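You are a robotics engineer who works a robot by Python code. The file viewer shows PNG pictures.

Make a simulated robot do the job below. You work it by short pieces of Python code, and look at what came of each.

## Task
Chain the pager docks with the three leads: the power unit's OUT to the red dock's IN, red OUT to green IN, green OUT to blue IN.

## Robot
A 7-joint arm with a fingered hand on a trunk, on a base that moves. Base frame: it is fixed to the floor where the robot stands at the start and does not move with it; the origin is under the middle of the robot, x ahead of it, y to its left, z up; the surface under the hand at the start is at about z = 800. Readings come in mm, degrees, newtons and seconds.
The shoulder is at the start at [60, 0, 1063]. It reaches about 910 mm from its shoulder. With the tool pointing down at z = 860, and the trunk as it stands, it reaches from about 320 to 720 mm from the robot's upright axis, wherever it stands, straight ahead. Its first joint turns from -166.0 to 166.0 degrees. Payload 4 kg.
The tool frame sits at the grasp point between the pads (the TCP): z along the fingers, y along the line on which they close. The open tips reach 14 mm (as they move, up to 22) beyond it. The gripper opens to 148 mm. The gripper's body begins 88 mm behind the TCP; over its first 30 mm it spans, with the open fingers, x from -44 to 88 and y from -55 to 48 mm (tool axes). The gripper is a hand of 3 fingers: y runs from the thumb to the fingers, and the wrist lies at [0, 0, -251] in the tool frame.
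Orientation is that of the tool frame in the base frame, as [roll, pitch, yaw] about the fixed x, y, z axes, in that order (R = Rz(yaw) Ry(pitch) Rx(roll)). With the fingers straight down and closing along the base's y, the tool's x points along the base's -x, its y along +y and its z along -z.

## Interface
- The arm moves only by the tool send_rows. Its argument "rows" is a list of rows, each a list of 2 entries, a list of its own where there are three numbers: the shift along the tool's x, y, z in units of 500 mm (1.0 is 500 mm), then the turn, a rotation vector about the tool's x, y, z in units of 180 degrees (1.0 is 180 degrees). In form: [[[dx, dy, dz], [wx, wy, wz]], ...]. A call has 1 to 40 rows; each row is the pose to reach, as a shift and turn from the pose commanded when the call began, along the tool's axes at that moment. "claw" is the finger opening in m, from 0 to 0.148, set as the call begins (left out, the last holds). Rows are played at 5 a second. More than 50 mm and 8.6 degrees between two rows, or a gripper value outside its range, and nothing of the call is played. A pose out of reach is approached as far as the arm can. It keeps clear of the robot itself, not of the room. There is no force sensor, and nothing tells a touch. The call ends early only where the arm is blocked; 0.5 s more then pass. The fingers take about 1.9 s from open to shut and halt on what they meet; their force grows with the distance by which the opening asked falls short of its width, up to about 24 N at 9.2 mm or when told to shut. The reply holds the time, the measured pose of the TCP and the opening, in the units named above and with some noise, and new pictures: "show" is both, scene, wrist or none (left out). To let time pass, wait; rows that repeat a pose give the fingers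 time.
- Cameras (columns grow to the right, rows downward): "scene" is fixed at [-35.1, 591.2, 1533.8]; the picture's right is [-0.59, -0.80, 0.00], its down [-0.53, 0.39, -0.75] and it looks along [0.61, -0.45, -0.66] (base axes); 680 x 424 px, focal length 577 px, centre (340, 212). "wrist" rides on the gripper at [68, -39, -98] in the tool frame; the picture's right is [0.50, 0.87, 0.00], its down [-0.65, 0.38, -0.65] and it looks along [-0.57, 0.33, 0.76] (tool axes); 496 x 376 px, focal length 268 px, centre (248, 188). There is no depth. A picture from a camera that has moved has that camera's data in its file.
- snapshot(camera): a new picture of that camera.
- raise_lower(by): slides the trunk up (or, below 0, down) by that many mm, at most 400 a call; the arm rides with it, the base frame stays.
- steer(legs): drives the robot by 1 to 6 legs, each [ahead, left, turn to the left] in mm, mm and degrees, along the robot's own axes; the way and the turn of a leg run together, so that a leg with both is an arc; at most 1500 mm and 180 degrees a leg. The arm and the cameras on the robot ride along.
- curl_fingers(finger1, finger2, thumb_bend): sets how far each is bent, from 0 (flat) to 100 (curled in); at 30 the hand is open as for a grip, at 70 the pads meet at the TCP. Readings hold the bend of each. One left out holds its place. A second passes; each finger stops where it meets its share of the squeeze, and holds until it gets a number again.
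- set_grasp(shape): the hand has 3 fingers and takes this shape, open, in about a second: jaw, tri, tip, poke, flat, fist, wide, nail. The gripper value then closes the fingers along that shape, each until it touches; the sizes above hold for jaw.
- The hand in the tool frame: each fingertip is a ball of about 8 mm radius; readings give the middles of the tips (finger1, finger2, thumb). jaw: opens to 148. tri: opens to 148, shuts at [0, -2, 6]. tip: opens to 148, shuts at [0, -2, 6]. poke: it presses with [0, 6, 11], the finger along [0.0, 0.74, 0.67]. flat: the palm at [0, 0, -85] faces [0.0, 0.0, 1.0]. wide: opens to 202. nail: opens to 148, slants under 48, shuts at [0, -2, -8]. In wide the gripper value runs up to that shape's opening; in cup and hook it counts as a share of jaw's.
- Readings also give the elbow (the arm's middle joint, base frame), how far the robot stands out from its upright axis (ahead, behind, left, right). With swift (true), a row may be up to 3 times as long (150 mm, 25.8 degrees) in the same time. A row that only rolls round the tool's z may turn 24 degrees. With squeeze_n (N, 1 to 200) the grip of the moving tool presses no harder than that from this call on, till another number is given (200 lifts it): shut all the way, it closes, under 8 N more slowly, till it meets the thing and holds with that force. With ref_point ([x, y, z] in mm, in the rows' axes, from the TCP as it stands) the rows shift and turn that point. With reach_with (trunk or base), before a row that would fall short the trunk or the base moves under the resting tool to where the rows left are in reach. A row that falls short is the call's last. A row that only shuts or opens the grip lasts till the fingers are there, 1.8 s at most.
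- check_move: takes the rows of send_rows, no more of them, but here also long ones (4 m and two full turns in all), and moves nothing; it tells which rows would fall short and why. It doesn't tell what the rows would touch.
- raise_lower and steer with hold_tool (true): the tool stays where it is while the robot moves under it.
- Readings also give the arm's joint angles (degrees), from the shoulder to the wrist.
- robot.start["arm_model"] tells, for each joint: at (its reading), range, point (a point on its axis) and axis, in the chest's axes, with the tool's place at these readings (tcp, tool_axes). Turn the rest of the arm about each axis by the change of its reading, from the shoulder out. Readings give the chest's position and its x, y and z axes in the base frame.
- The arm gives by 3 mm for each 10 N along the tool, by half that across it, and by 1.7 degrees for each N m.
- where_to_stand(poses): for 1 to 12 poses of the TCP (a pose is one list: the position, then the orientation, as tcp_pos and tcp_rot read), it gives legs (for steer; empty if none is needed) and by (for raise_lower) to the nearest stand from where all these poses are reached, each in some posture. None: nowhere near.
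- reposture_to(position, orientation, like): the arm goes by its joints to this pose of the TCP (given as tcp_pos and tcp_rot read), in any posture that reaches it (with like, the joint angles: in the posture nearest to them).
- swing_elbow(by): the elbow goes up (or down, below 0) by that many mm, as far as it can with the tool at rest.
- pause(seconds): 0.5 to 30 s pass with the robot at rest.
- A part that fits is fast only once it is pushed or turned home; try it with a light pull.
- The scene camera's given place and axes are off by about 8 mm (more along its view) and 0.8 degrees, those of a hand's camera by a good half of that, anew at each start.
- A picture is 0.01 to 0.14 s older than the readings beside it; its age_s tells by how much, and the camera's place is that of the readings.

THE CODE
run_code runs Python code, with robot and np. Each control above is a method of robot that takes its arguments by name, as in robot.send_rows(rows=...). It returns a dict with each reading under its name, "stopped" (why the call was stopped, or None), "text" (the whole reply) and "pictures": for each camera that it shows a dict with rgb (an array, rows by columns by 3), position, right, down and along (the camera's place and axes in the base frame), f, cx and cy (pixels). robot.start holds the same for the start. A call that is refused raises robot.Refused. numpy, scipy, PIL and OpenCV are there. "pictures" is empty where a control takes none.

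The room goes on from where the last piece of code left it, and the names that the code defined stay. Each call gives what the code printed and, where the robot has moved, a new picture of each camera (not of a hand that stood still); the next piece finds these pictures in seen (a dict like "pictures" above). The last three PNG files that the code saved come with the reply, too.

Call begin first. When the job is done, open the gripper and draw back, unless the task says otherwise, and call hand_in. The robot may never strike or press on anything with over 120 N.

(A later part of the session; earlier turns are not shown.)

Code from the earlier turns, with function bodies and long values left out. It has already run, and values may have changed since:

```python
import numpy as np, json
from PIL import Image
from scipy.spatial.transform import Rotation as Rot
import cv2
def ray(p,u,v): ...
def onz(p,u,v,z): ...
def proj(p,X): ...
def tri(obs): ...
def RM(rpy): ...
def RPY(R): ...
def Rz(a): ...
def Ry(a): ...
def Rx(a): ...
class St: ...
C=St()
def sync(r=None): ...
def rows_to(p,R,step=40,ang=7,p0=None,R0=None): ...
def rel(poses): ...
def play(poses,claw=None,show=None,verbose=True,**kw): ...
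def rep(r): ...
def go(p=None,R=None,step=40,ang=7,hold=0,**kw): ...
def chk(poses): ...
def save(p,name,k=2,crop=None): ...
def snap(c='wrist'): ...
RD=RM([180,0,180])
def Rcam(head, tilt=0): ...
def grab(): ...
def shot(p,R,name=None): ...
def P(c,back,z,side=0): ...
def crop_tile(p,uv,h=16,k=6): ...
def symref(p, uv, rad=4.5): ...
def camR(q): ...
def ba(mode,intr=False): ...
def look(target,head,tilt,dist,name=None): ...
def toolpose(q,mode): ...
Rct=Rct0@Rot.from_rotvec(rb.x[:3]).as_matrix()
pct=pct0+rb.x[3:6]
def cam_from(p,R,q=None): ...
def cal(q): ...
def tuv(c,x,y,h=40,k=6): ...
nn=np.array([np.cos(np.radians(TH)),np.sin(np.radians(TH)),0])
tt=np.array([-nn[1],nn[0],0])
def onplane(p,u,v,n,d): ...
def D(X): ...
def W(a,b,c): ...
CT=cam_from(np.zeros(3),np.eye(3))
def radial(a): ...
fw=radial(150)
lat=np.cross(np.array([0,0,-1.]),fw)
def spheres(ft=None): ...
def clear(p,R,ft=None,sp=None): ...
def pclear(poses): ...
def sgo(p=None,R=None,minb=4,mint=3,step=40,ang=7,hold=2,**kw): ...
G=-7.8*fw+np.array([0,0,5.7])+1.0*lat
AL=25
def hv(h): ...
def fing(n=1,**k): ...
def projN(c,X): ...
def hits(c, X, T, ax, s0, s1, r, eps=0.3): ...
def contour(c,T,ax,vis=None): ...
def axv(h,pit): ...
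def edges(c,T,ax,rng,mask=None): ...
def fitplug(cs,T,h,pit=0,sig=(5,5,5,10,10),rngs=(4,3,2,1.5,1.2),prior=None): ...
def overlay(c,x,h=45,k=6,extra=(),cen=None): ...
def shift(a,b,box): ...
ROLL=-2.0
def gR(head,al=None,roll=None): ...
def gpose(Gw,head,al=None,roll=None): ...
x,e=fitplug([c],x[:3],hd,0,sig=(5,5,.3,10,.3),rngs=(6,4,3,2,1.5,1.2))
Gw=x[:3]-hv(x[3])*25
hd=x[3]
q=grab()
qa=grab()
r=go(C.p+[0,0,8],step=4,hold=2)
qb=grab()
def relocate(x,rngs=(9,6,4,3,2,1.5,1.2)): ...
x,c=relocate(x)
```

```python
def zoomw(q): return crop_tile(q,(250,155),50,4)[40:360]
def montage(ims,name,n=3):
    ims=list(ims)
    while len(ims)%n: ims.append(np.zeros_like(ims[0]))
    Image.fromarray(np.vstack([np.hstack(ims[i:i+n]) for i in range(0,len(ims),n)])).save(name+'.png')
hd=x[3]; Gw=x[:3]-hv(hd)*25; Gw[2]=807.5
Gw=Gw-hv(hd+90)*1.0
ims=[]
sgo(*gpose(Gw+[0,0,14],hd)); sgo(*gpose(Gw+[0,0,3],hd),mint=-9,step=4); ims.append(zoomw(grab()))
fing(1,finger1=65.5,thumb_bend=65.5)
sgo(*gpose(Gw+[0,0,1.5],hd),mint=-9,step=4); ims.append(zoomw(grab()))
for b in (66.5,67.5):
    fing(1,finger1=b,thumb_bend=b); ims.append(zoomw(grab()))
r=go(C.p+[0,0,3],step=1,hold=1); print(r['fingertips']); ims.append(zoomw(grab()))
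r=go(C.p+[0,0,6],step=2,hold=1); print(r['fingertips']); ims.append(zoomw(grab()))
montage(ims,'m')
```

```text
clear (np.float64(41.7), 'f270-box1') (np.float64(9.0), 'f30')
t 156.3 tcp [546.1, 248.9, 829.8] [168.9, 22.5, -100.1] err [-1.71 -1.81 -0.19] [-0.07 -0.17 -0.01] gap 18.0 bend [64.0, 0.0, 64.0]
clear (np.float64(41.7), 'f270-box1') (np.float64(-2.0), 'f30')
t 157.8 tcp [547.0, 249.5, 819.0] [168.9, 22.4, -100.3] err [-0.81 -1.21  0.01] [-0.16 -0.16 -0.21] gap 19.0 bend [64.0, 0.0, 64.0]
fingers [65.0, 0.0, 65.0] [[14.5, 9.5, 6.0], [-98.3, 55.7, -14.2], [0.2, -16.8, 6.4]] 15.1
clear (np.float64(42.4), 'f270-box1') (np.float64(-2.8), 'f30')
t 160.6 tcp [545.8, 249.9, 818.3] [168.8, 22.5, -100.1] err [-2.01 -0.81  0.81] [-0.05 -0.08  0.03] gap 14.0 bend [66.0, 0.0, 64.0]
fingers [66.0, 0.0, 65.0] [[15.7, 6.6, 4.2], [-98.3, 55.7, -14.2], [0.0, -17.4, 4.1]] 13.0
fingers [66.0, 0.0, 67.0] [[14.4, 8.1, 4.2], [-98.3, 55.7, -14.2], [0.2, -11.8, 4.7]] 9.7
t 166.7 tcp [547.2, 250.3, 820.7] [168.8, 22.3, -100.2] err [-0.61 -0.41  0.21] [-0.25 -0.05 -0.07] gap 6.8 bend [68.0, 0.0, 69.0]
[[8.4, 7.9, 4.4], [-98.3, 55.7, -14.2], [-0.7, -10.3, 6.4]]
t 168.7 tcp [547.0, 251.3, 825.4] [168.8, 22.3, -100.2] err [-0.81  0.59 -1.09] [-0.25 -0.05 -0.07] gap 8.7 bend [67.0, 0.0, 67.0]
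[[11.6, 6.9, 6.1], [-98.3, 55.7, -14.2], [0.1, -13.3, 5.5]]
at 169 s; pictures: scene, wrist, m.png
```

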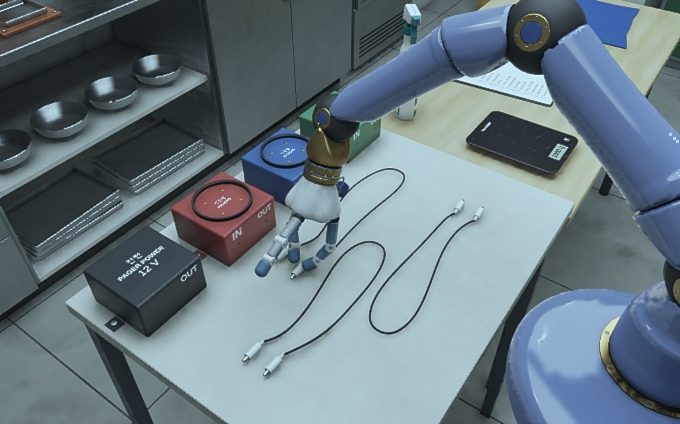

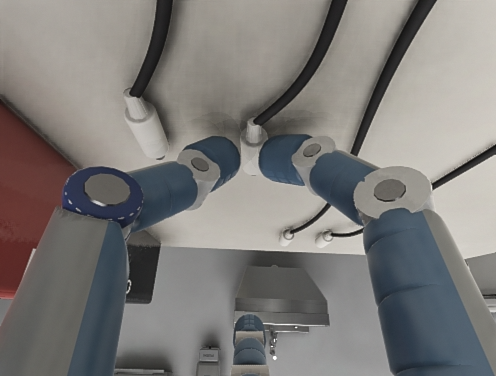

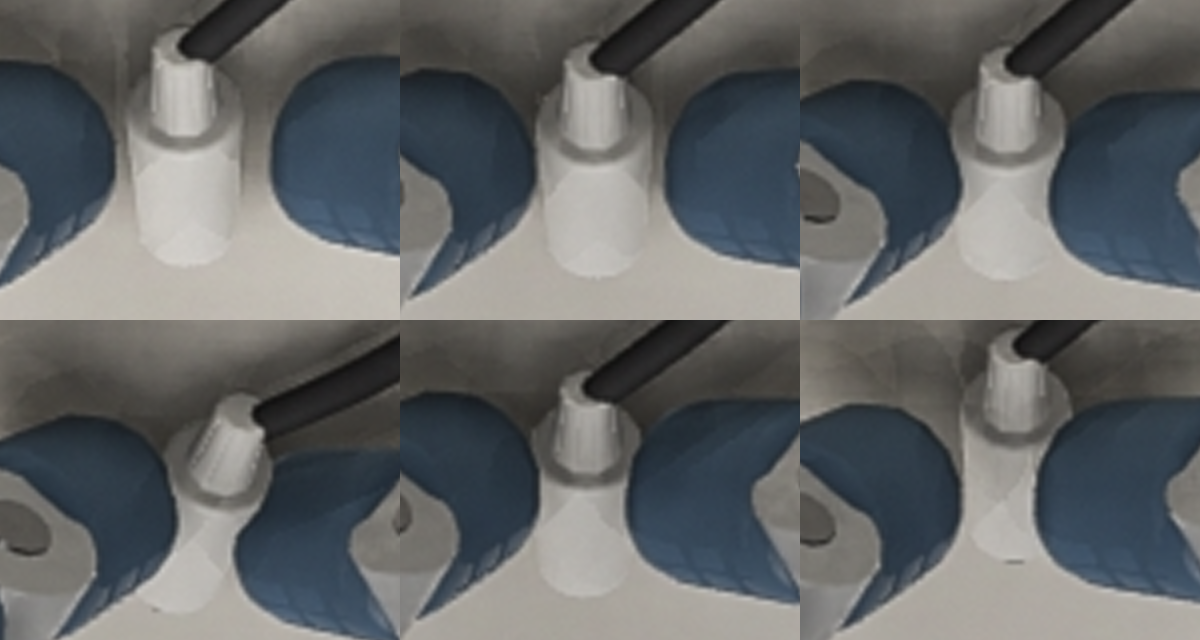

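```python
fing(1,finger1=63,thumb_bend=63)
sgo(C.p+[0,0,25],mint=-9)
x,c=relocate(x)
sgo([500,230,960],Rcam(100,0))
for h in (20,-60,-129):
    r=sgo([500,230,960],Rcam(h,0)); 
print(r['joint angles'])
fing(2,thumb_bend=0,finger2=64,finger1=64); fing(1,thumb_bend=0,finger2=64,finger1=64)
PHI=270
def setphi(phi):
    global PHI,fw,lat,G
    PHI=phi; fw=radial(phi); lat=np.cross(np.array([0,0,-1.]),fw); G=-7.8*fw+np.array([0,0,5.7])
def gR(head,al=None,roll=0):
    al=AL if al is None else al
    return Rz(head)@Rx(roll or 0)@Ry(-al)@Rz(PHI-180)@RD
setphi(270)
hd=x[3]; Gw=x[:3]-hv(hd)*25; Gw[2]=807.5
sgo(*gpose(Gw+[0,0,100],hd)); r=sgo(*gpose(Gw+[0,0,30],hd)); print(r['joint angles'])
x,c=relocate(x); Image.fromarray(overlay(c,x)).save('o.png')
```

```text
fingers [63.0, 0.0, 63.0] [[18.2, 10.9, 6.0], [-98.3, 55.7, -14.2], [-0.3, -21.3, 5.9]] 21.3
clear (np.float64(41.0), 'f270-box1') (np.float64(11.3), 'f30')
t 170.6 tcp [546.7, 250.1, 850.0] [168.8, 22.3, -100.3] err [-1.11 -0.61 -1.49] [-0.25 -0.05 -0.17] gap 20.9 bend [63.0, 0.0, 63.0]
plug [534.73 274.3  807.56 111.79   0.08] {'rear': 0.37, 'tip': 0.59, 'side': 0.39, 'front': 0.46}
clear (np.float64(44.6), 'f270-box1') (np.float64(37.1), 'f30')
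t 172.4 tcp [500.4, 230.6, 960.1] [-179.9, 0.0, -110.2] err [0.4 0.6 0.1] [-0.03 -0.09 -0.2 ] gap 21.0 bend [63.0, 0.0, 63.0]
clear (np.float64(88.3), 'f150-box1') (np.float64(143.0), 'f30')
t 175.6 tcp [498.0, 230.1, 958.5] [180.0, 0.2, 170.0] err [-2.   0.1 -1.5] [-0.03 -0.2   0.  ] gap 21.0 bend [63.0, 0.0, 63.0]
clear (np.float64(88.3), 'f150-box1') (np.float64(143.0), 'f30')
t 178.4 tcp [498.4, 230.5, 959.0] [-179.9, 0.1, 89.7] err [-1.6  0.5 -1. ] [-0.1  0.1 -0.3] gap 21.0 bend [63.0, 0.0, 63.0]
clear (np.float64(128.0), 'f30-box1') (np.float64(143.0), 'f30')
t 181.3 tcp [501.2, 230.3, 959.0] [180.0, -0.1, 21.1] err [ 1.2  0.3 -1. ] [ 0.04 -0.09  0.1 ] gap 21.0 bend [63.0, 0.0, 63.0]
[-51.1, 33.0, -33.2, 90.5, 19.8, 62.3, 81.8]
fingers [64.0, 64.0, 14.0] [[17.0, 10.4, 6.4], [-16.6, 10.7, 5.5], [-0.2, -114.9, -16.4]] 113.2
fingers [64.0, 64.0, 12.0] [[17.0, 10.4, 6.4], [-16.6, 10.7, 5.5], [0.2, -118.5, -19.2]] 116.2
clear (np.float64(63.6), 'f30-box1') (np.float64(94.8), 'f30')
t 186.2 tcp [540.7, 254.2, 916.3] [-154.7, -0.1, 21.7] err [-1.58 -1.21  0.34] [ 0.32  0.02 -0.09] gap 114.8 bend [64.0, 64.0, 16.0]
clear (np.float64(44.2), 'f30-box1') (np.float64(24.8), 'f30')
t 187.4 tcp [540.1, 255.9, 846.6] [-154.8, -0.1, 21.7] err [-2.18  0.49  0.64] [ 0.22 -0.02 -0.09] gap 115.9 bend [64.0, 64.0, 15.0]
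[-28.8, 49.8, -18.8, 83.3, 46.5, 60.9, 56.4]
plug [536.12 277.8  807.51 110.84  -0.01] {'rear': 0.24, 'front': 0.5, 'side': 0.5, 'tip': 0.56, 'pin': 0.63}
at 188 s; pictures: scene, wrist, o.png
```

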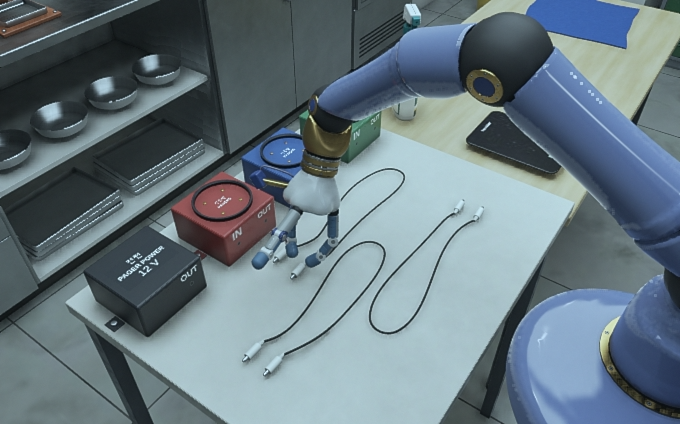

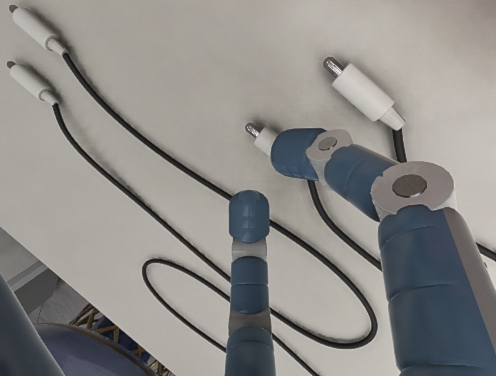

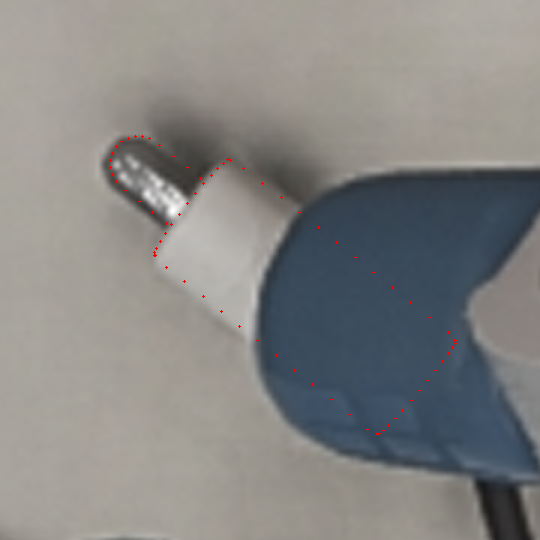

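```python
tip=np.array([534.5,277.2,807.5]); hd=111.3; Gw=tip-hv(hd)*24
def zoomw(q): return crop_tile(q,(250,170),60,3)
sgo(*gpose(Gw+[0,0,12],hd)); sgo(*gpose(Gw+[0,0,5],hd),mint=-9,step=4); q0=grab(); ims=[zoomw(q0)]
F1=(375,172,425,205);F1b=(305,135,340,160);F2=(232,205,268,262)
for dz in [3.5,2.8,2.1,1.4,0.7]:
    sgo(*gpose(Gw+[0,0,dz],hd),mint=-12,verbose=False,hold=1); q=grab(); r=q['r']
    sh=[shift(q0,q,b) for b in(F1,F1b,F2)]
    print(dz,cal(q)['tp']-C.p,r['tcp_rot'],*sh,r['fingertips'][:2]); ims.append(zoomw(q))
    if np.nanmax(np.abs(sh))>0.6: break
montage(ims,'m')
```

```text
clear (np.float64(37.5), 'cam-box1') (np.float64(6.8), 'f30')
t 188.5 tcp [539.0, 257.0, 827.7] [-154.9, -0.1, 21.2] err [-2.53 -2.18 -0.26] [ 0.13 -0.06 -0.1 ] gap 115.8 bend [64.0, 64.0, 15.0]
clear (np.float64(31.5), 'cam-box1') (np.float64(-0.2), 'f30')
t 189.4 tcp [540.5, 258.6, 820.5] [-154.9, -0.1, 21.2] err [-1.03 -0.58 -0.46] [ 0.13 -0.06 -0.1 ] gap 115.8 bend [64.0, 64.0, 15.0]
3.5 [-1.32 -0.23  1.02] [-154.9, -0.1, 21.2] [0.   0.03] [ 0.03 -0.03] [-0.12  0.09] [[17.0, 10.4, 6.4], [-16.6, 10.7, 5.5]]
2.8 [-1.77 -0.4   1.17] [-154.9, -0.1, 21.2] [-7.    1.39] [-4.69  1.19] [ 0.22 -1.47] [[16.0, 9.3, 5.9], [-15.8, 9.1, 5.8]]
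at 192 s; pictures: scene, wrist, m.png
```

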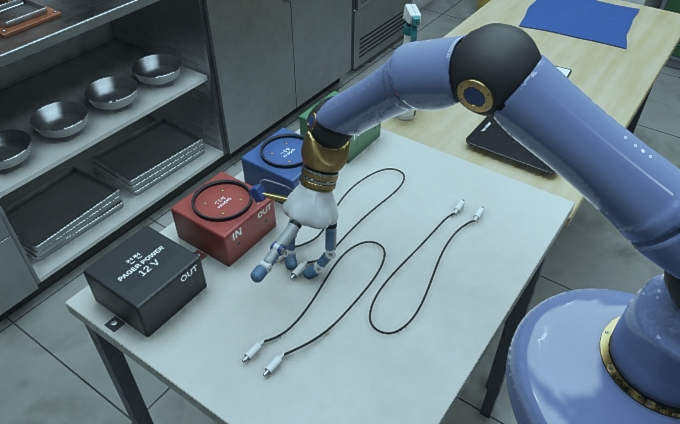

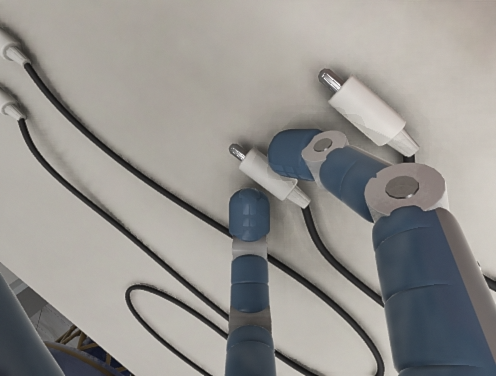

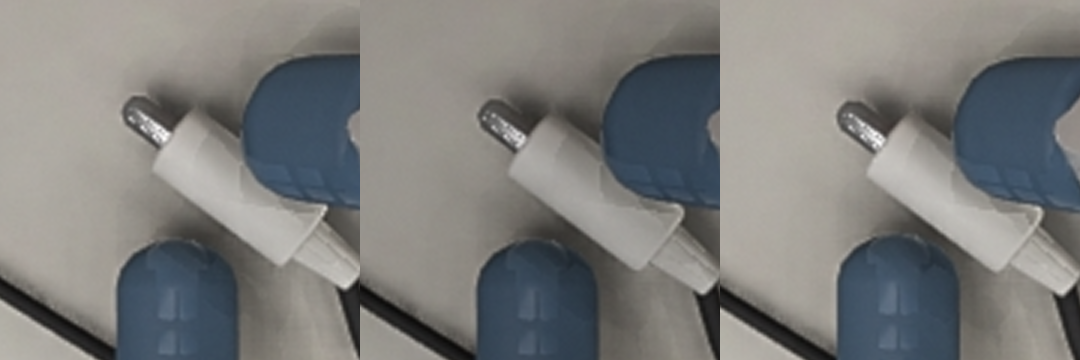

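```python
ims=[]
fing(1,finger1=65.5,finger2=65.5); ims.append(zoomw(grab()))
sgo(*gpose(Gw+[0,0,2.2],hd),mint=-12,hold=0)
for b in (66.7,68):
    fing(1,finger1=b,finger2=b); ims.append(zoomw(grab()))
r=go(C.p+[0,0,3],step=1,hold=1); print(r['fingertips']); ims.append(zoomw(grab()))
r=go(C.p+[0,0,8],step=2,hold=1); print(r['fingertips']); ims.append(zoomw(grab()))
r=go(hold=5); ims.append(zoomw(grab()))
montage(ims,'m')
```

```text
fingers [64.0, 65.0, 15.0] [[16.0, 9.3, 5.9], [-15.7, 8.4, 6.2], [0.6, -118.1, -18.3]] 114.9
clear (np.float64(29.2), 'cam-box1') (np.float64(-2.6), 'f30')
t 194.6 tcp [540.3, 259.3, 819.4] [-154.9, -0.1, 21.2] err [-1.23  0.12  1.24] [ 0.13 -0.06 -0.1 ] gap 116.6 bend [62.0, 65.0, 15.0]
fingers [64.0, 68.0, 15.0] [[16.9, 9.5, 4.6], [-10.4, 7.1, 5.4], [0.6, -118.1, -18.3]] 116.1
fingers [70.0, 64.0, 15.0] [[4.9, 5.6, 5.1], [-16.9, 9.8, 5.1], [0.6, -118.1, -18.3]] 111.7
t 200.1 tcp [539.8, 258.7, 821.6] [-154.9, -0.1, 21.2] err [-1.73 -0.48  0.44] [ 0.13 -0.06 -0.1 ] gap 103.7 bend [70.0, 69.0, 15.0]
[[10.5, -2.1, 5.4], [-5.2, 9.8, 6.0], [0.6, -118.1, -18.3]]
t 202.1 tcp [540.9, 258.2, 829.0] [-154.9, -0.2, 21.2] err [-0.63 -0.98 -0.16] [ 0.17 -0.15 -0.1 ] gap 106.4 bend [69.0, 72.0, 15.0]
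[[10.9, 0.6, 6.8], [0.6, 9.8, 4.4], [0.6, -118.1, -18.3]]
t 203.6 tcp [540.9, 258.2, 828.7] [-154.9, -0.1, 21.2] err [-0.63 -0.98 -0.46] [ 0.13 -0.06 -0.1 ] gap 106.4 bend [69.0, 72.0, 15.0]
at 204 s; pictures: scene, wrist, m.png
```

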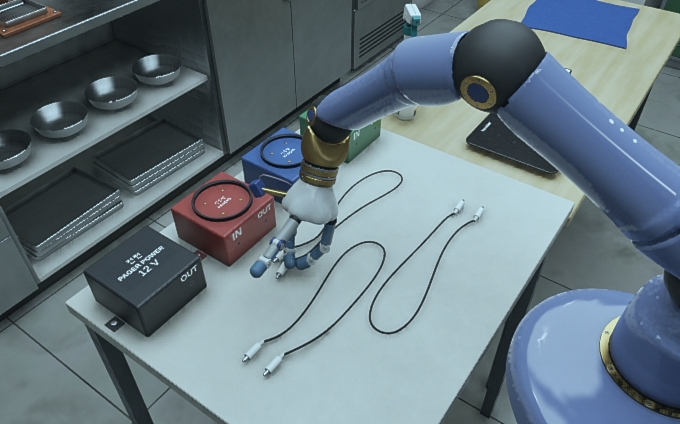

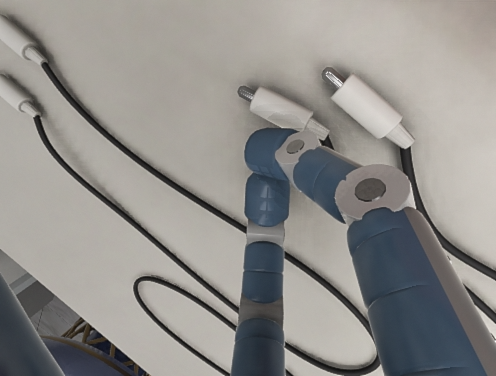

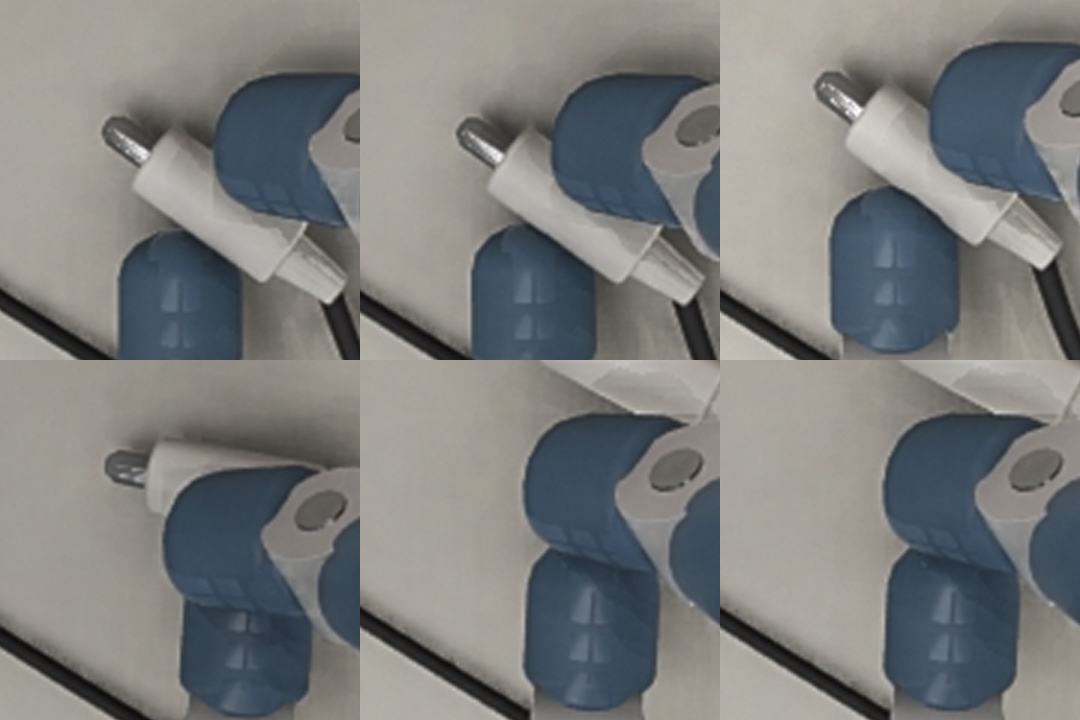

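```python
fing(1,finger1=64,finger2=64)
sgo(C.p+[0,0,40],mint=-9)
sgo([480,200,930],gR(100,0))
for nm,ang,nrm,uvs in [('thumb',270,radial(0),[(189,163),(86,187)]),('f1',30,radial(-60),[(307,160),(404,187)])]:
    for uv in uvs:
        X=onplane(CT,uv[0]-2.5,uv[1],nrm,9); print(nm,X@radial(ang),X[2])
ims=[]
r=robot.set_grasp(shape='nail'); r=go(claw=0.020,hold=8,squeeze_n=5); print(r['fingertips']); ims.append(grab()['rgb'])
fing(2,thumb_bend=0); ims.append(grab()['rgb'])
r=go(C.p+[0,0,1],claw=0.004); print(r['fingertips'],r['shape']); ims.append(grab()['rgb']); print(C.last['fingertips'])
r=go(hold=5); print(r['fingertips'],r['shape'])
montage(ims,'m')
```

```text
fingers [64.0, 64.0, 15.0] [[16.5, 8.4, 6.3], [-17.9, 9.3, 5.3], [0.6, -118.1, -18.3]] 115.8
clear (np.float64(44.5), 'f30-box1') (np.float64(16.9), 'f30')
t 205.7 tcp [541.2, 260.6, 870.3] [-154.9, -0.1, 21.2] err [-0.33  1.42  1.14] [ 0.13 -0.06 -0.1 ] gap 115.7 bend [64.0, 64.0, 15.0]
clear (np.float64(51.9), 'f30-box1') (np.float64(53.4), 'f30')
t 207.0 tcp [479.2, 200.5, 926.5] [-179.9, 0.0, 9.9] err [-0.8  0.5 -3.5] [ 0.1   0.02 -0.1 ] gap 115.7 bend [64.0, 64.0, 15.0]
thumb 28.877340280732604 -13.86988620152816
thumb 50.90199862143926 -39.003278337048066
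f1 28.381594374275092 -11.917252518021584
f1 49.470862885890405 -38.436110324681785
t 212.3 tcp [479.0, 200.5, 926.6] [180.0, 0.1, 10.0] err [-1.   0.5 -3.4] [-0.02  0.1   0.  ] gap 19.1 bend [70.0, 70.0, 58.0]
[[15.1, 9.2, -7.6], [-15.4, 8.7, -7.5], [0.3, -18.1, -8.1]]
fingers [70.0, 70.0, 34.0] [[15.1, 9.2, -7.6], [-15.4, 8.7, -7.5], [-0.6, -66.9, 3.2]] 61.9
t 216.6 tcp [477.9, 200.7, 929.1] [180.0, 0.1, 10.0] err [-2.1  0.7 -1.9] [-0.02  0.1   0.  ] gap 70.3 bend [73.0, 73.0, 34.0]
[[10.1, 5.9, -7.8], [-10.3, 6.6, -7.8], [0.5, -69.3, 5.4]] nail
[[8.2, 4.6, -9.0], [-7.7, 3.8, -8.9], [0.5, -75.1, 6.5]]
t 219.1 tcp [477.8, 200.8, 929.0] [180.0, 0.1, 10.0] err [-2.2  0.8 -2. ] [-0.02  0.1   0.  ] gap 75.0 bend [75.0, 75.0, 30.0]
[[6.8, 1.9, -9.5], [-7.4, 2.8, -10.1], [0.5, -73.2, 8.6]] nail
at 219 s; pictures: scene, wrist, m.png
```

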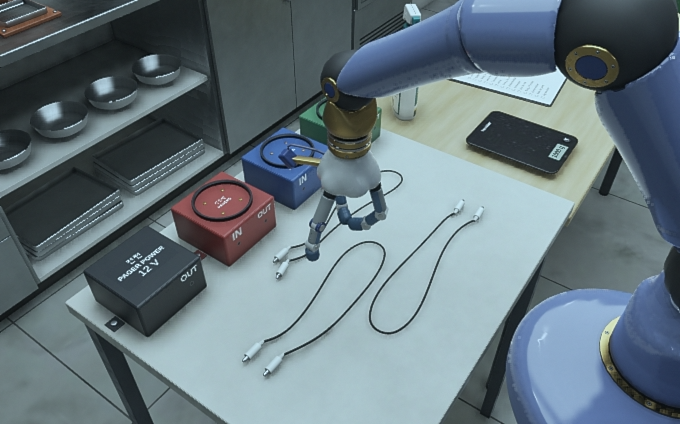

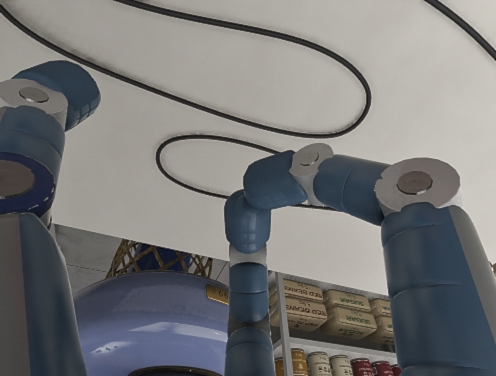

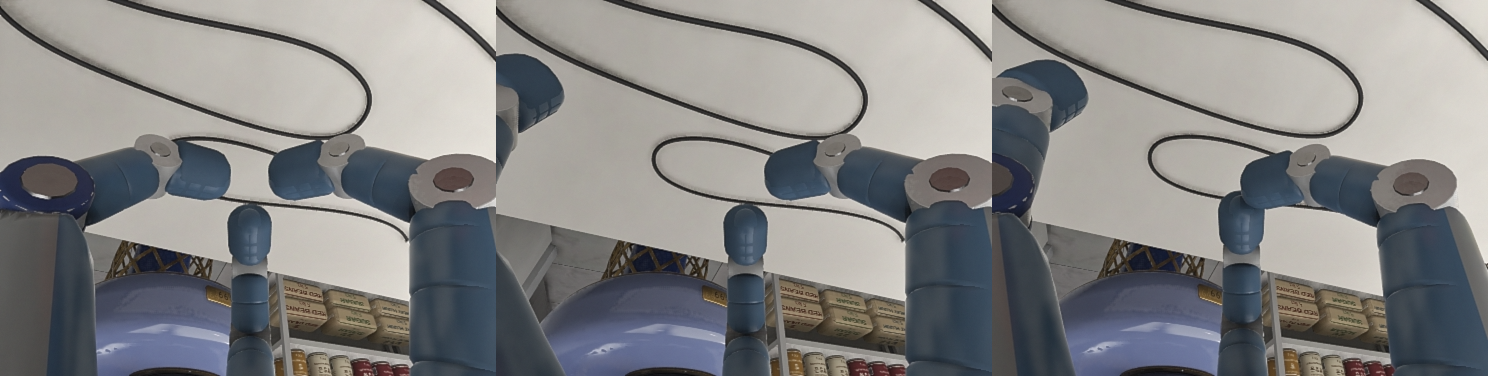

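```python
r=go(hold=10); print(r['fingertips'])
r=go(hold=10); print(r['fingertips'])
r=go(squeeze_n=200); r=robot.set_grasp(shape='jaw'); r=go(claw=0.148,hold=5); print(r['fingertips'])
def topview(target,head,dist=230,tilt=-25):
    R=Rcam(head,tilt); a=R@Rct[:,2]; p=np.array(target)-a*dist-R@pct
    sgo(C.p*[1,1,0]+[0,0,max(C.p[2],p[2])],verbose=False,hold=0)
    sgo(p,R,minb=10,mint=15); return cal(grab())
c=topview([520,270,806],-130,260); save(c,'w'); print(C.last['joint angles'])
```

```text
t 223.4 tcp [477.8, 200.8, 929.0] [180.0, 0.1, 10.0] err [-2.2  0.8 -2. ] [-0.02  0.1   0.  ] gap 75.4 bend [75.0, 75.0, 27.0]
[[6.8, 1.9, -9.5], [-7.4, 2.8, -10.1], [0.5, -73.2, 8.6]]
t 225.7 tcp [477.8, 200.8, 929.0] [180.0, 0.1, 10.0] err [-2.2  0.8 -2. ] [-0.02  0.1   0.  ] gap 75.4 bend [75.0, 75.0, 27.0]
[[6.8, 1.9, -9.5], [-7.4, 2.8, -10.1], [0.5, -73.2, 8.6]]
t 226.4 tcp [477.8, 200.8, 929.0] [180.0, 0.1, 10.0] err [-2.2  0.8 -2. ] [-0.02  0.1   0.  ] gap 71.2 bend [78.0, 78.0, 31.0]
t 228.7 tcp [477.8, 200.8, 929.0] [180.0, 0.1, 10.0] err [-2.2  0.8 -2. ] [-0.02  0.1   0.  ] gap 147.6 bend [30.0, 30.0, 30.0]
[[70.9, 40.6, 6.5], [-70.6, 41.0, 5.5], [0.0, -81.4, 5.8]]
clear (np.float64(62.5), 'f30-box1') (np.float64(93.1), 'f150')
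t 230.6 tcp [544.2, 302.9, 943.7] [-167.4, -21.3, 17.5] err [-1.95  1.54  0.13] [-0.52  0.01 -0.19] gap 147.6 bend [30.0, 30.0, 30.0]
[-46.1, 30.4, -23.7, 99.2, 38.2, 34.4, 69.4]
at 231 s; pictures: scene, wrist, w.png
```

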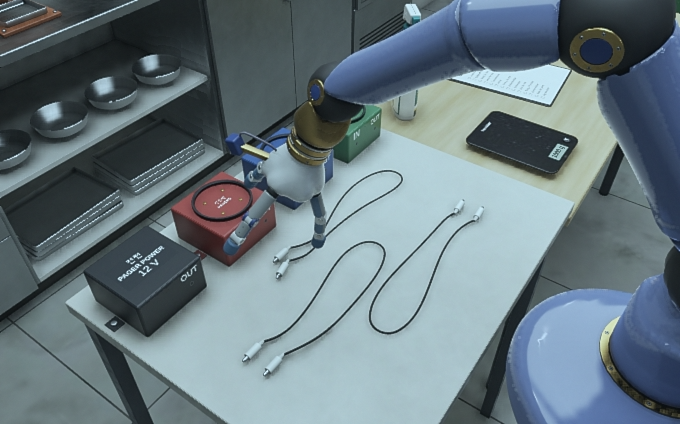

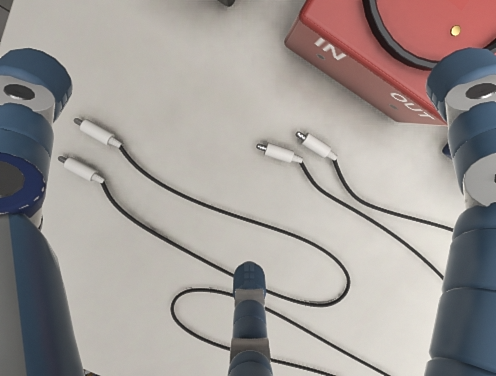

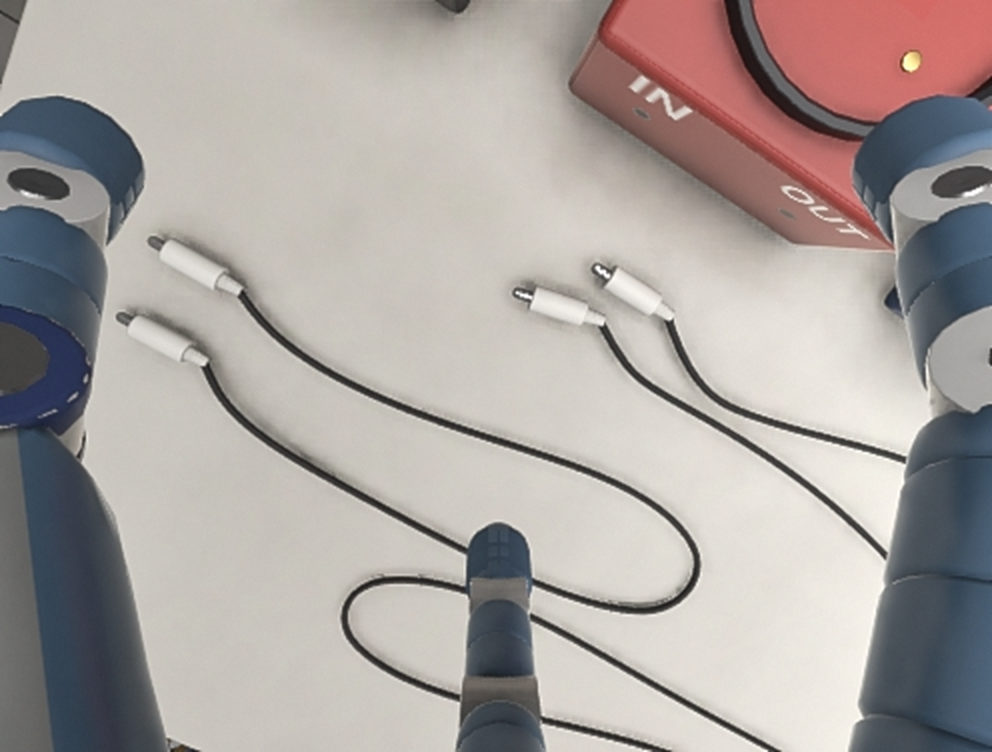

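```python
ZP=805.8
def find(c,tipuv,tailuv,k=2):
    T=onz(c,tipuv[0]/k,tipuv[1]/k,ZP);E=onz(c,tailuv[0]/k,tailuv[1]/k,ZP);h=np.degrees(np.arctan2(*(T-E)[[1,0]]))
    x,e=fitplug([c],T,h,0,sig=(4,4,.1,10,.1),rngs=(2,1.5,1.2)); print(x,D(x[:3]),max(e.values())); return x
PL={}
PL['C1']=find(c,(593,266),(673,318));PL['C2']=find(c,(513,292),(606,322));PL['B1']=find(c,(148,239),(242,291));PL['B2']=find(c,(117,314),(208,363))
def relocate(x,rngs=(6,4,3,2,1.5,1.2)):
    q=grab(); c=cal(q); x,e=fitplug([c],[x[0],x[1],ZP],x[3],0,sig=(8,8,.1,15,.1),rngs=rngs);print('plug',x,{str(k):v for k,v in e.items()}); return x,c
ZT=800.
x=PL['B2']
def npose(x,dz,side=1,s_=21.8,off=4.6):
    # vertical hand, plug along tool x; side=1: two fingers to the right of the plug's heading
    yd=hv(x[3]-90*side); R=Rz(x[3]-90*side-90)@RD
    p=x[:3]-hv(x[3])*s_+yd*off; p[2]=ZT+dz; return p,R
p,R=npose(x,130); sgo(p,R)
robot.set_grasp(shape='nail'); r=go(claw=0.030,hold=6); print(r['fingertips'],r['joint angles'])
sgo(*npose(x,25)); x,c=relocate(x); save(c,'w')
```

```text
[584.72 280.64 805.79 108.61   0.  ] [-55.27  79.72 805.79] 1.18
[549.13 294.87 805.79 122.97   0.  ] [-84.47 104.54 805.79] 0.98
[439.13 420.47 805.8  108.22   0.01] [-148.73  258.65  805.8 ] 0.52
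[400.68 407.78 805.8  108.42   0.  ] [-189.21  258.87  805.8 ] 0.4
clear (np.float64(62.6), 'f30-box1') (np.float64(95.3), 'f150')
t 234.2 tcp [412.1, 386.9, 928.9] [179.7, 0.1, 108.1] err [ 0.16 -1.65 -1.1 ] [-0.   -0.32 -0.32] gap 147.6 bend [30.0, 30.0, 30.0]
t 238.9 tcp [412.2, 387.0, 928.5] [179.8, 0.0, 108.6] err [ 0.26 -1.55 -1.5 ] [ 0.06 -0.19  0.18] gap 30.6 bend [67.0, 67.0, 55.0]
[[19.9, 11.1, -7.8], [-19.2, 10.8, -8.5], [-0.2, -22.9, -8.4]] [-55.8, 36.2, -11.7, 85.1, 7.9, 59.2, 23.8]
clear (np.float64(145.5), 'f30-box0') (np.float64(22.0), 'f30')
t 240.0 tcp [409.9, 386.0, 825.3] [179.8, 0.1, 108.5] err [-2.04 -2.55  0.3 ] [-0.03 -0.22  0.08] gap 30.6 bend [67.0, 67.0, 55.0]
plug [402.33 408.13 805.82 107.61   0.  ] {'rear': 0.62, 'front': 0.6, 'side': 1.08, 'tip': 0.55, 'pin': 0.85}
at 240 s; pictures: scene, wrist, w.png
```

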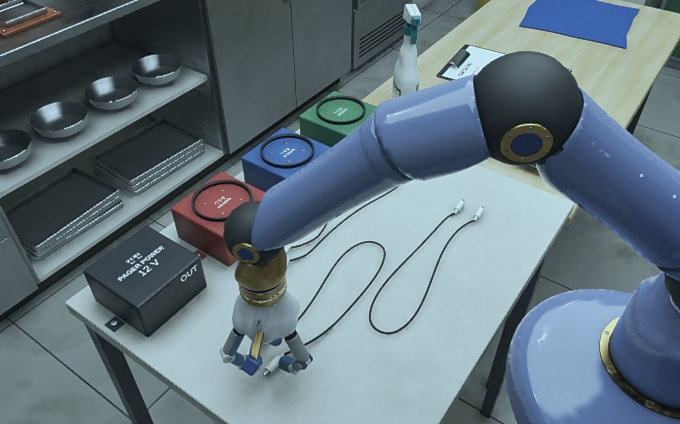

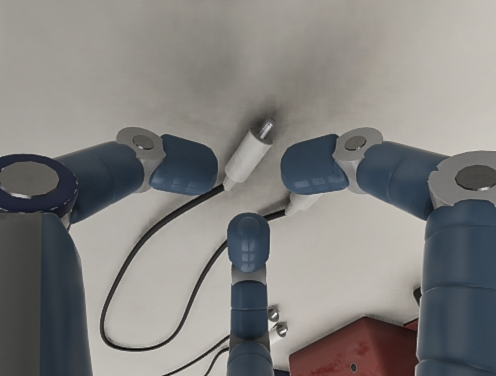

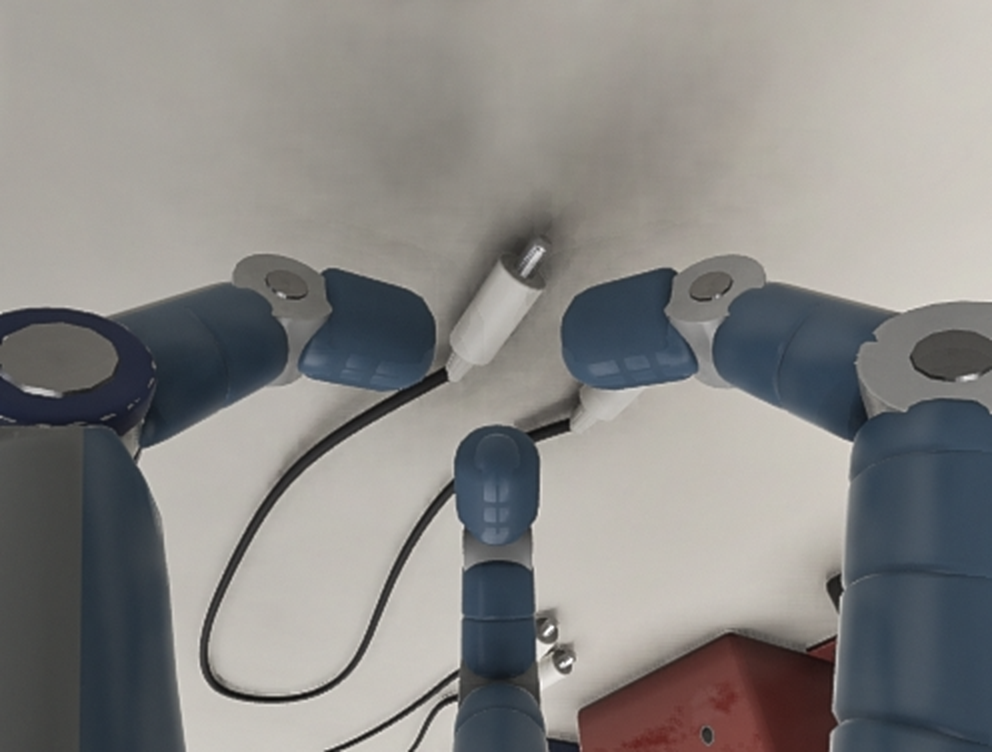

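```python
x=np.array([401.5,408,ZP,108,0.])
def zoomw(q): return crop_tile(q,(250,180),75,2.4 if False else 2)
def zoomw(q): return cv2.resize(q['rgb'][110:250,170:330],None,fx=2.5,fy=2.5,interpolation=cv2.INTER_CUBIC)
r=sgo(*npose(x,10),mint=-9,claw=0.026); ims=[zoomw(grab())]
for dz in (5,3,1.5):
    r=sgo(*npose(x,dz),mint=-9,hold=1); print(r['fingertips'])
ims.append(zoomw(grab()))
r=go(claw=0.0,squeeze_n=5,hold=6); print(r['fingertips']); ims.append(zoomw(grab()))
r=go(C.p+[0,0,8],step=8,hold=1); print(r['fingertips']); ims.append(zoomw(grab()))
r=go(C.p+[0,0,16],step=8,hold=1); print(r['fingertips']); ims.append(zoomw(grab()))
montage(ims,'m')
```

```text
clear (np.float64(140.0), 'palm-box0') (np.float64(7.0), 'f30')
t 241.4 tcp [411.5, 387.9, 810.5] [179.9, 0.1, 108.1] err [-1.11 -0.79  0.5 ] [-0.06 -0.13  0.1 ] gap 25.7 bend [69.0, 69.0, 56.0]
clear (np.float64(138.7), 'palm-box0') (np.float64(2.0), 'f30')
t 242.2 tcp [412.4, 388.3, 804.2] [179.9, 0.1, 108.0] err [-0.21 -0.39 -0.8 ] [-0.06 -0.13  0.  ] gap 26.2 bend [69.0, 69.0, 56.0]
[[17.9, 10.7, -7.8], [-18.0, 10.1, -8.2], [-0.3, -20.9, -8.0]]
clear (np.float64(138.1), 'palm-box0') (np.float64(0.0), 'f30')
t 242.7 tcp [411.4, 390.1, 802.0] [179.9, 0.1, 108.0] err [-1.21  1.41 -1.  ] [-0.06 -0.13  0.  ] gap 26.2 bend [69.0, 69.0, 56.0]
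[[17.9, 10.7, -7.8], [-18.0, 10.1, -8.2], [-0.3, -20.9, -8.0]]
clear (np.float64(137.8), 'palm-box0') (np.float64(-1.5), 'f30')
t 243.2 tcp [412.5, 388.7, 801.8] [179.9, 0.1, 108.1] err [-0.11  0.01  0.3 ] [-0.06 -0.13  0.1 ] gap 26.2 bend [69.0, 69.0, 56.0]
[[17.9, 10.7, -7.8], [-18.0, 10.1, -8.2], [-0.3, -20.9, -8.0]]
t 245.7 tcp [412.5, 388.7, 802.0] [179.9, 0.1, 108.1] err [-0.11  0.01  0.5 ] [-0.06 -0.13  0.1 ] gap 14.8 bend [73.0, 73.0, 59.0]
[[11.2, 7.6, -9.8], [-10.0, 8.2, -8.4], [-0.1, -16.0, -8.5]]
t 246.6 tcp [413.0, 388.8, 810.7] [179.9, 0.0, 108.0] err [0.39 0.11 1.2 ] [ 0.03 -0.1   0.  ] gap 14.8 bend [73.0, 73.0, 59.0]
[[11.2, 7.6, -9.8], [-10.0, 8.2, -8.4], [-0.1, -16.0, -8.5]]
t 247.6 tcp [412.4, 388.5, 825.1] [179.8, 0.0, 108.1] err [-0.21 -0.19 -0.4 ] [ 0.06 -0.19  0.1 ] gap 14.8 bend [73.0, 73.0, 59.0]
[[11.2, 7.6, -9.8], [-10.0, 8.2, -8.4], [-0.1, -16.0, -8.5]]
at 248 s; pictures: scene, wrist, m.png
```

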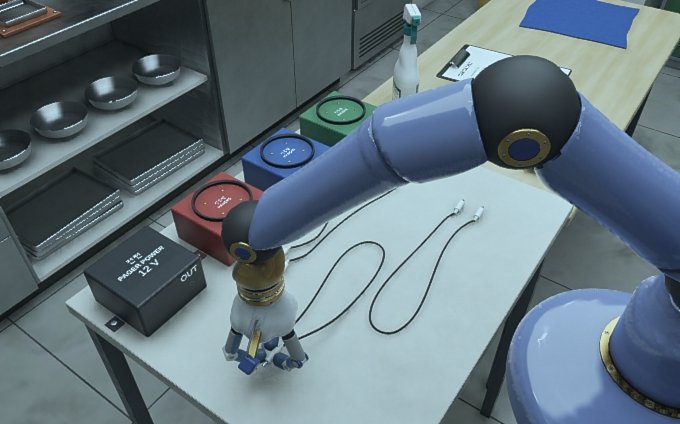

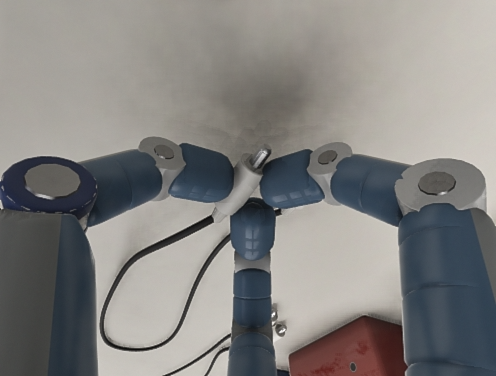

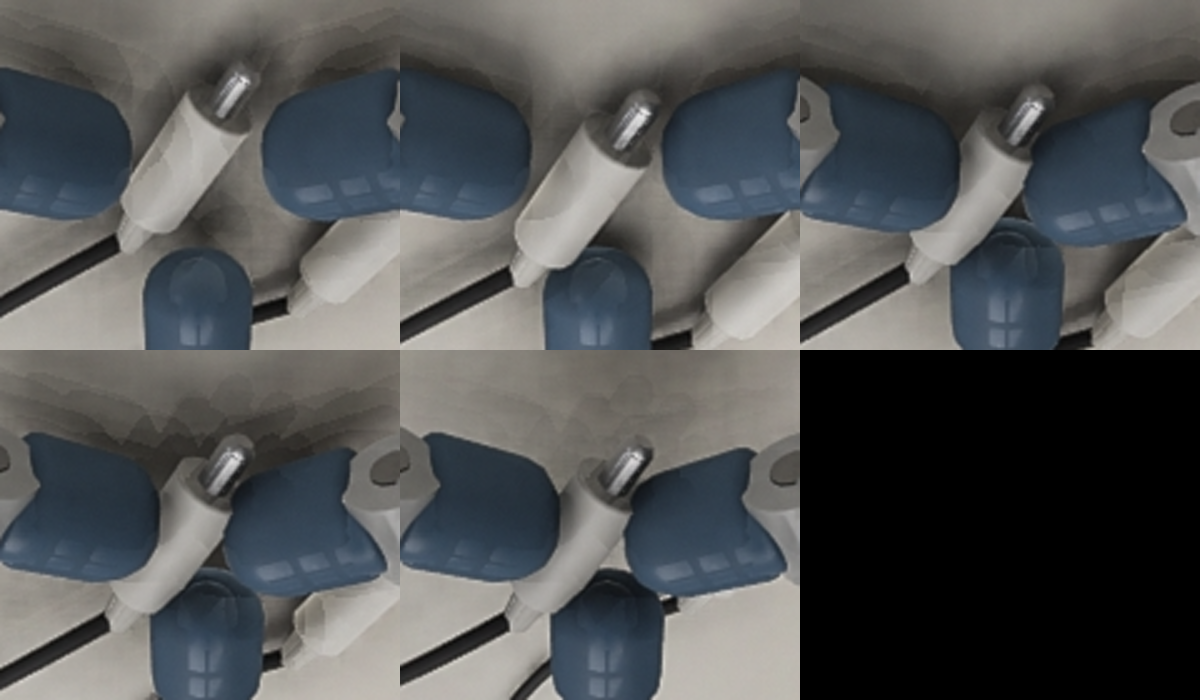

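```python
q=grab(); c=cal(q); xh,e=fitplug([c],[401.5,408,ZP+24],108,0); print(xh,e, C.R.T@(xh[:3]-c['tp']))
x=np.array([*(np.array([401.5,408,ZP])-nn*50-tt*20),108,0.])
sgo(*npose(x,25),step=15); sgo(*npose(x,2),mint=-9,step=8)
r=go(claw=0.030,squeeze_n=200,hold=4); print(r['fingertips'])
sgo(*npose(x,40),mint=-9,step=10)
x,c=relocate(x)
sgo(C.p+[0,0,60]); robot.set_grasp(shape='jaw'); go(claw=0.02,hold=3)
fing(2,thumb_bend=0,finger1=63.5,finger2=63.5)
AL=38
hd=x[3]; Gw=x[:3]-hv(hd)*24; Gw[2]=807.5
sgo(*gpose(Gw+[0,0,100],hd)); r=sgo(*gpose(Gw+[0,0,14],hd)); print(r['joint angles'])
x,c=relocate(x); Image.fromarray(overlay(c,x)).save('o.png')
```

```text
[406.57 402.93 819.3  108.21  -6.55] {np.str_('rear'): 0.59, np.str_('front'): 0.46, np.str_('side'): 0.71, np.str_('tip'): 0.68, np.str_('pin'): 0.79} [15.5  -1.32  6.68]
clear (np.float64(151.7), 'palm-box0') (np.float64(22.0), 'f30')
t 249.8 tcp [370.7, 352.5, 826.2] [-180.0, 0.2, 108.2] err [-0.89 -1.3   1.2 ] [-0.19 -0.06  0.2 ] gap 14.7 bend [73.0, 73.0, 59.0]
clear (np.float64(186.7), 'palm-box0') (np.float64(-1.0), 'f30')
t 251.1 tcp [372.8, 353.6, 801.8] [-179.9, 0.3, 108.2] err [ 1.21 -0.2  -0.2 ] [-0.32  0.    0.2 ] gap 14.7 bend [73.0, 73.0, 59.0]
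t 252.8 tcp [372.8, 353.7, 801.9] [-180.0, 0.3, 108.2] err [ 1.21 -0.1  -0.1 ] [-0.29 -0.09  0.2 ] gap 29.6 bend [67.0, 67.0, 55.0]
[[19.7, 11.2, -7.8], [-20.4, 10.5, -7.9], [-0.5, -23.8, -8.0]]
clear (np.float64(188.3), 'palm-box0') (np.float64(6.6), 'f30')
t 254.2 tcp [370.6, 353.7, 839.7] [-179.9, 0.3, 108.2] err [-0.99 -0.1  -0.3 ] [-0.32  0.    0.2 ] gap 29.6 bend [67.0, 67.0, 55.0]
plug [358.6  374.69 805.81 107.97   0.  ] {'rear': 0.2, 'front': 0.76, 'side': 0.76, 'tip': 0.41, 'pin': 0.88}
clear (np.float64(194.7), 'f30-box0') (np.float64(44.5), 'f30')
t 255.4 tcp [372.0, 354.5, 900.1] [-180.0, 0.2, 108.2] err [0.41 0.7  0.1 ] [-0.19 -0.06  0.2 ] gap 29.6 bend [67.0, 67.0, 55.0]
t 259.7 tcp [371.9, 354.3, 899.9] [-179.9, 0.3, 108.2] err [ 0.31  0.5  -0.1 ] [-0.32  0.    0.2 ] gap 20.1 bend [65.0, 65.0, 64.0]
fingers [63.0, 63.0, 22.0] [[17.9, 10.7, 6.1], [-18.7, 10.5, 6.0], [-0.4, -114.5, -15.9]] 113.0
clear (np.float64(179.7), 'f30-box0') (np.float64(85.0), 'f150')
t 265.8 tcp [363.7, 354.7, 916.9] [-142.2, -0.3, 17.8] err [-1.5   0.33  0.11] [-0.1  -0.35 -0.17] gap 117.3 bend [63.0, 63.0, 13.0]
clear (np.float64(154.6), 'cam-box0') (np.float64(10.4), 'f30')
t 267.0 tcp [364.5, 355.1, 831.1] [-142.2, -0.2, 17.9] err [-0.7   0.73  0.31] [-0.13 -0.25 -0.07] gap 117.3 bend [63.0, 63.0, 13.0]
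[-35.8, 38.3, -6.1, 116.4, 73.4, 42.5, 39.4]
plug [359.44 373.46 805.82 107.51   0.01] {'rear': 0.43, 'front': 0.66, 'side': 0.62, 'tip': 0.69, 'pin': 0.36}
at 267 s; pictures: scene, wrist, o.png
```

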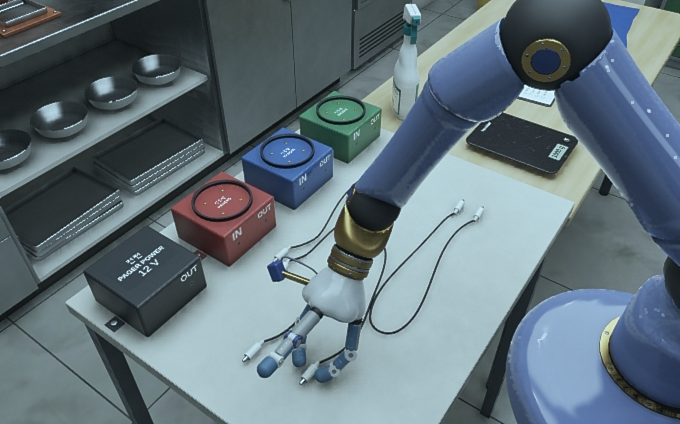

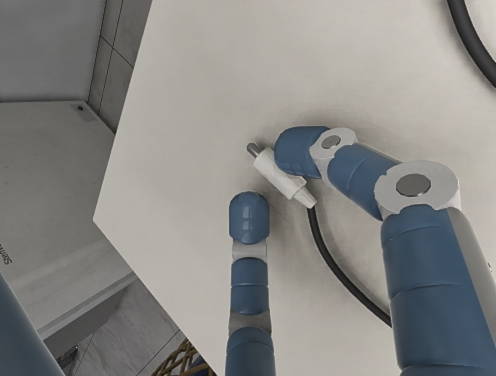

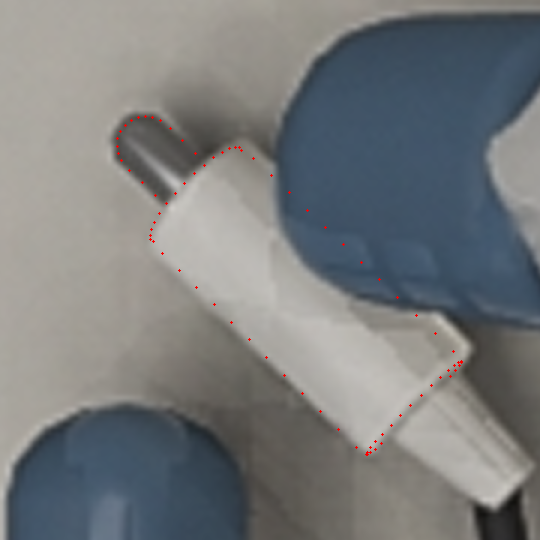

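```python
RB,RP,SF,SR,ZP=6.0,2.75,9.2,35.4,806.0
x,e=fitplug([c],[*x[:2],ZP],x[3],0,sig=(8,8,.1,15,.1));print(x,e)
hd=x[3]; Gw=x[:3]-hv(hd)*24; Gw[2]=807.5
def zoomw(q): return cv2.resize(q['rgb'][110:240,190:340],None,fx=2.5,fy=2.5,interpolation=cv2.INTER_CUBIC)
sgo(*gpose(Gw+[0,0,8],hd),mint=-9,step=4); fing(1,finger1=64.5,finger2=64.5); go(hold=1,squeeze_n=5,verbose=False); q0=grab(); ims=[zoomw(q0)]
for dz in np.arange(6,0,-0.6):
    sgo(*gpose(Gw+[0,0,dz],hd),mint=-12,verbose=False,hold=1); q=grab(); r=q['r']
    sh=[shift(q0,q,b) for b in(F1,F2)]
    print(round(dz,1),cal(q)['tp']-C.p,*sh)
    if np.nanmax(np.abs(sh))>0.5: break
ims.append(zoomw(q))
for i in range(2):
    fing(1,finger1=70,finger2=70); ims.append(zoomw(grab()))
r=go(C.p+[0,0,3],step=1,hold=1); print(r['fingertips']); ims.append(zoomw(grab()))
r=go(C.p+[0,0,8],step=2,hold=1); print(r['fingertips']); ims.append(zoomw(grab()))
montage(ims,'m')
```

```text
[359.39 373.8  805.99 108.45   0.01] {np.str_('rear'): 0.48, np.str_('front'): 0.65, np.str_('side'): 0.31, np.str_('tip'): 0.17, np.str_('pin'): 0.31}
clear (np.float64(151.8), 'cam-box0') (np.float64(4.4), 'f30')
t 268.1 tcp [366.2, 354.7, 824.2] [-142.2, -0.1, 18.2] err [ 0.05  1.16 -0.59] [-0.16 -0.16 -0.25] gap 117.3 bend [63.0, 63.0, 14.0]
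fingers [64.0, 64.0, 14.0] [[16.9, 9.2, 6.2], [-17.3, 9.0, 5.6], [-0.2, -117.4, -18.9]] 115.7
6.0 [-2.88  0.54 -0.46] [-0.02  0.04] [-0.09  0.04]
5.4 [-2.78  0.78 -0.41] [-0.01  0.05] [-0.1   0.05]
4.8 [-2.47  0.54  0.18] [-0.01  0.04] [-0.15  0.07]
4.2 [-2.47  0.54  0.78] [-0.    0.04] [-0.14  0.05]
3.6 [-2.31  0.02 -1.1 ] [0.   0.06] [-0.23  0.08]
3.0 [-2.21  0.22 -0.9 ] [0.02 0.05] [-0.4   0.06]
2.4 [-2.35  0.59  0.98] [ 1.25 -0.33] [ 1.76 -0.47]
fingers [66.0, 66.0, 10.0] [[13.6, 7.8, 6.0], [-13.5, 8.8, 6.6], [-0.3, -119.6, -20.4]] 115.5
fingers [66.0, 66.0, 10.0] [[12.9, 6.7, 8.1], [-12.4, 6.7, 6.8], [-0.3, -119.6, -20.4]] 114.4
t 281.7 tcp [366.2, 352.9, 821.9] [-142.2, -0.1, 18.2] err [ 0.05 -0.64 -0.29] [-0.16 -0.16 -0.25] gap 116.6 bend [66.0, 66.0, 0.0]
[[12.0, 8.1, 7.3], [-12.1, 7.4, 6.9], [0.4, -120.3, -20.6]]
t 283.1 tcp [365.8, 352.9, 829.0] [-142.2, -0.2, 18.2] err [-0.35 -0.64 -1.19] [-0.13 -0.25 -0.25] gap 116.7 bend [66.0, 66.0, 0.0]
[[12.0, 8.1, 7.3], [-12.1, 7.4, 6.9], [0.4, -120.3, -20.6]]
at 283 s; pictures: scene, wrist, m.png
```

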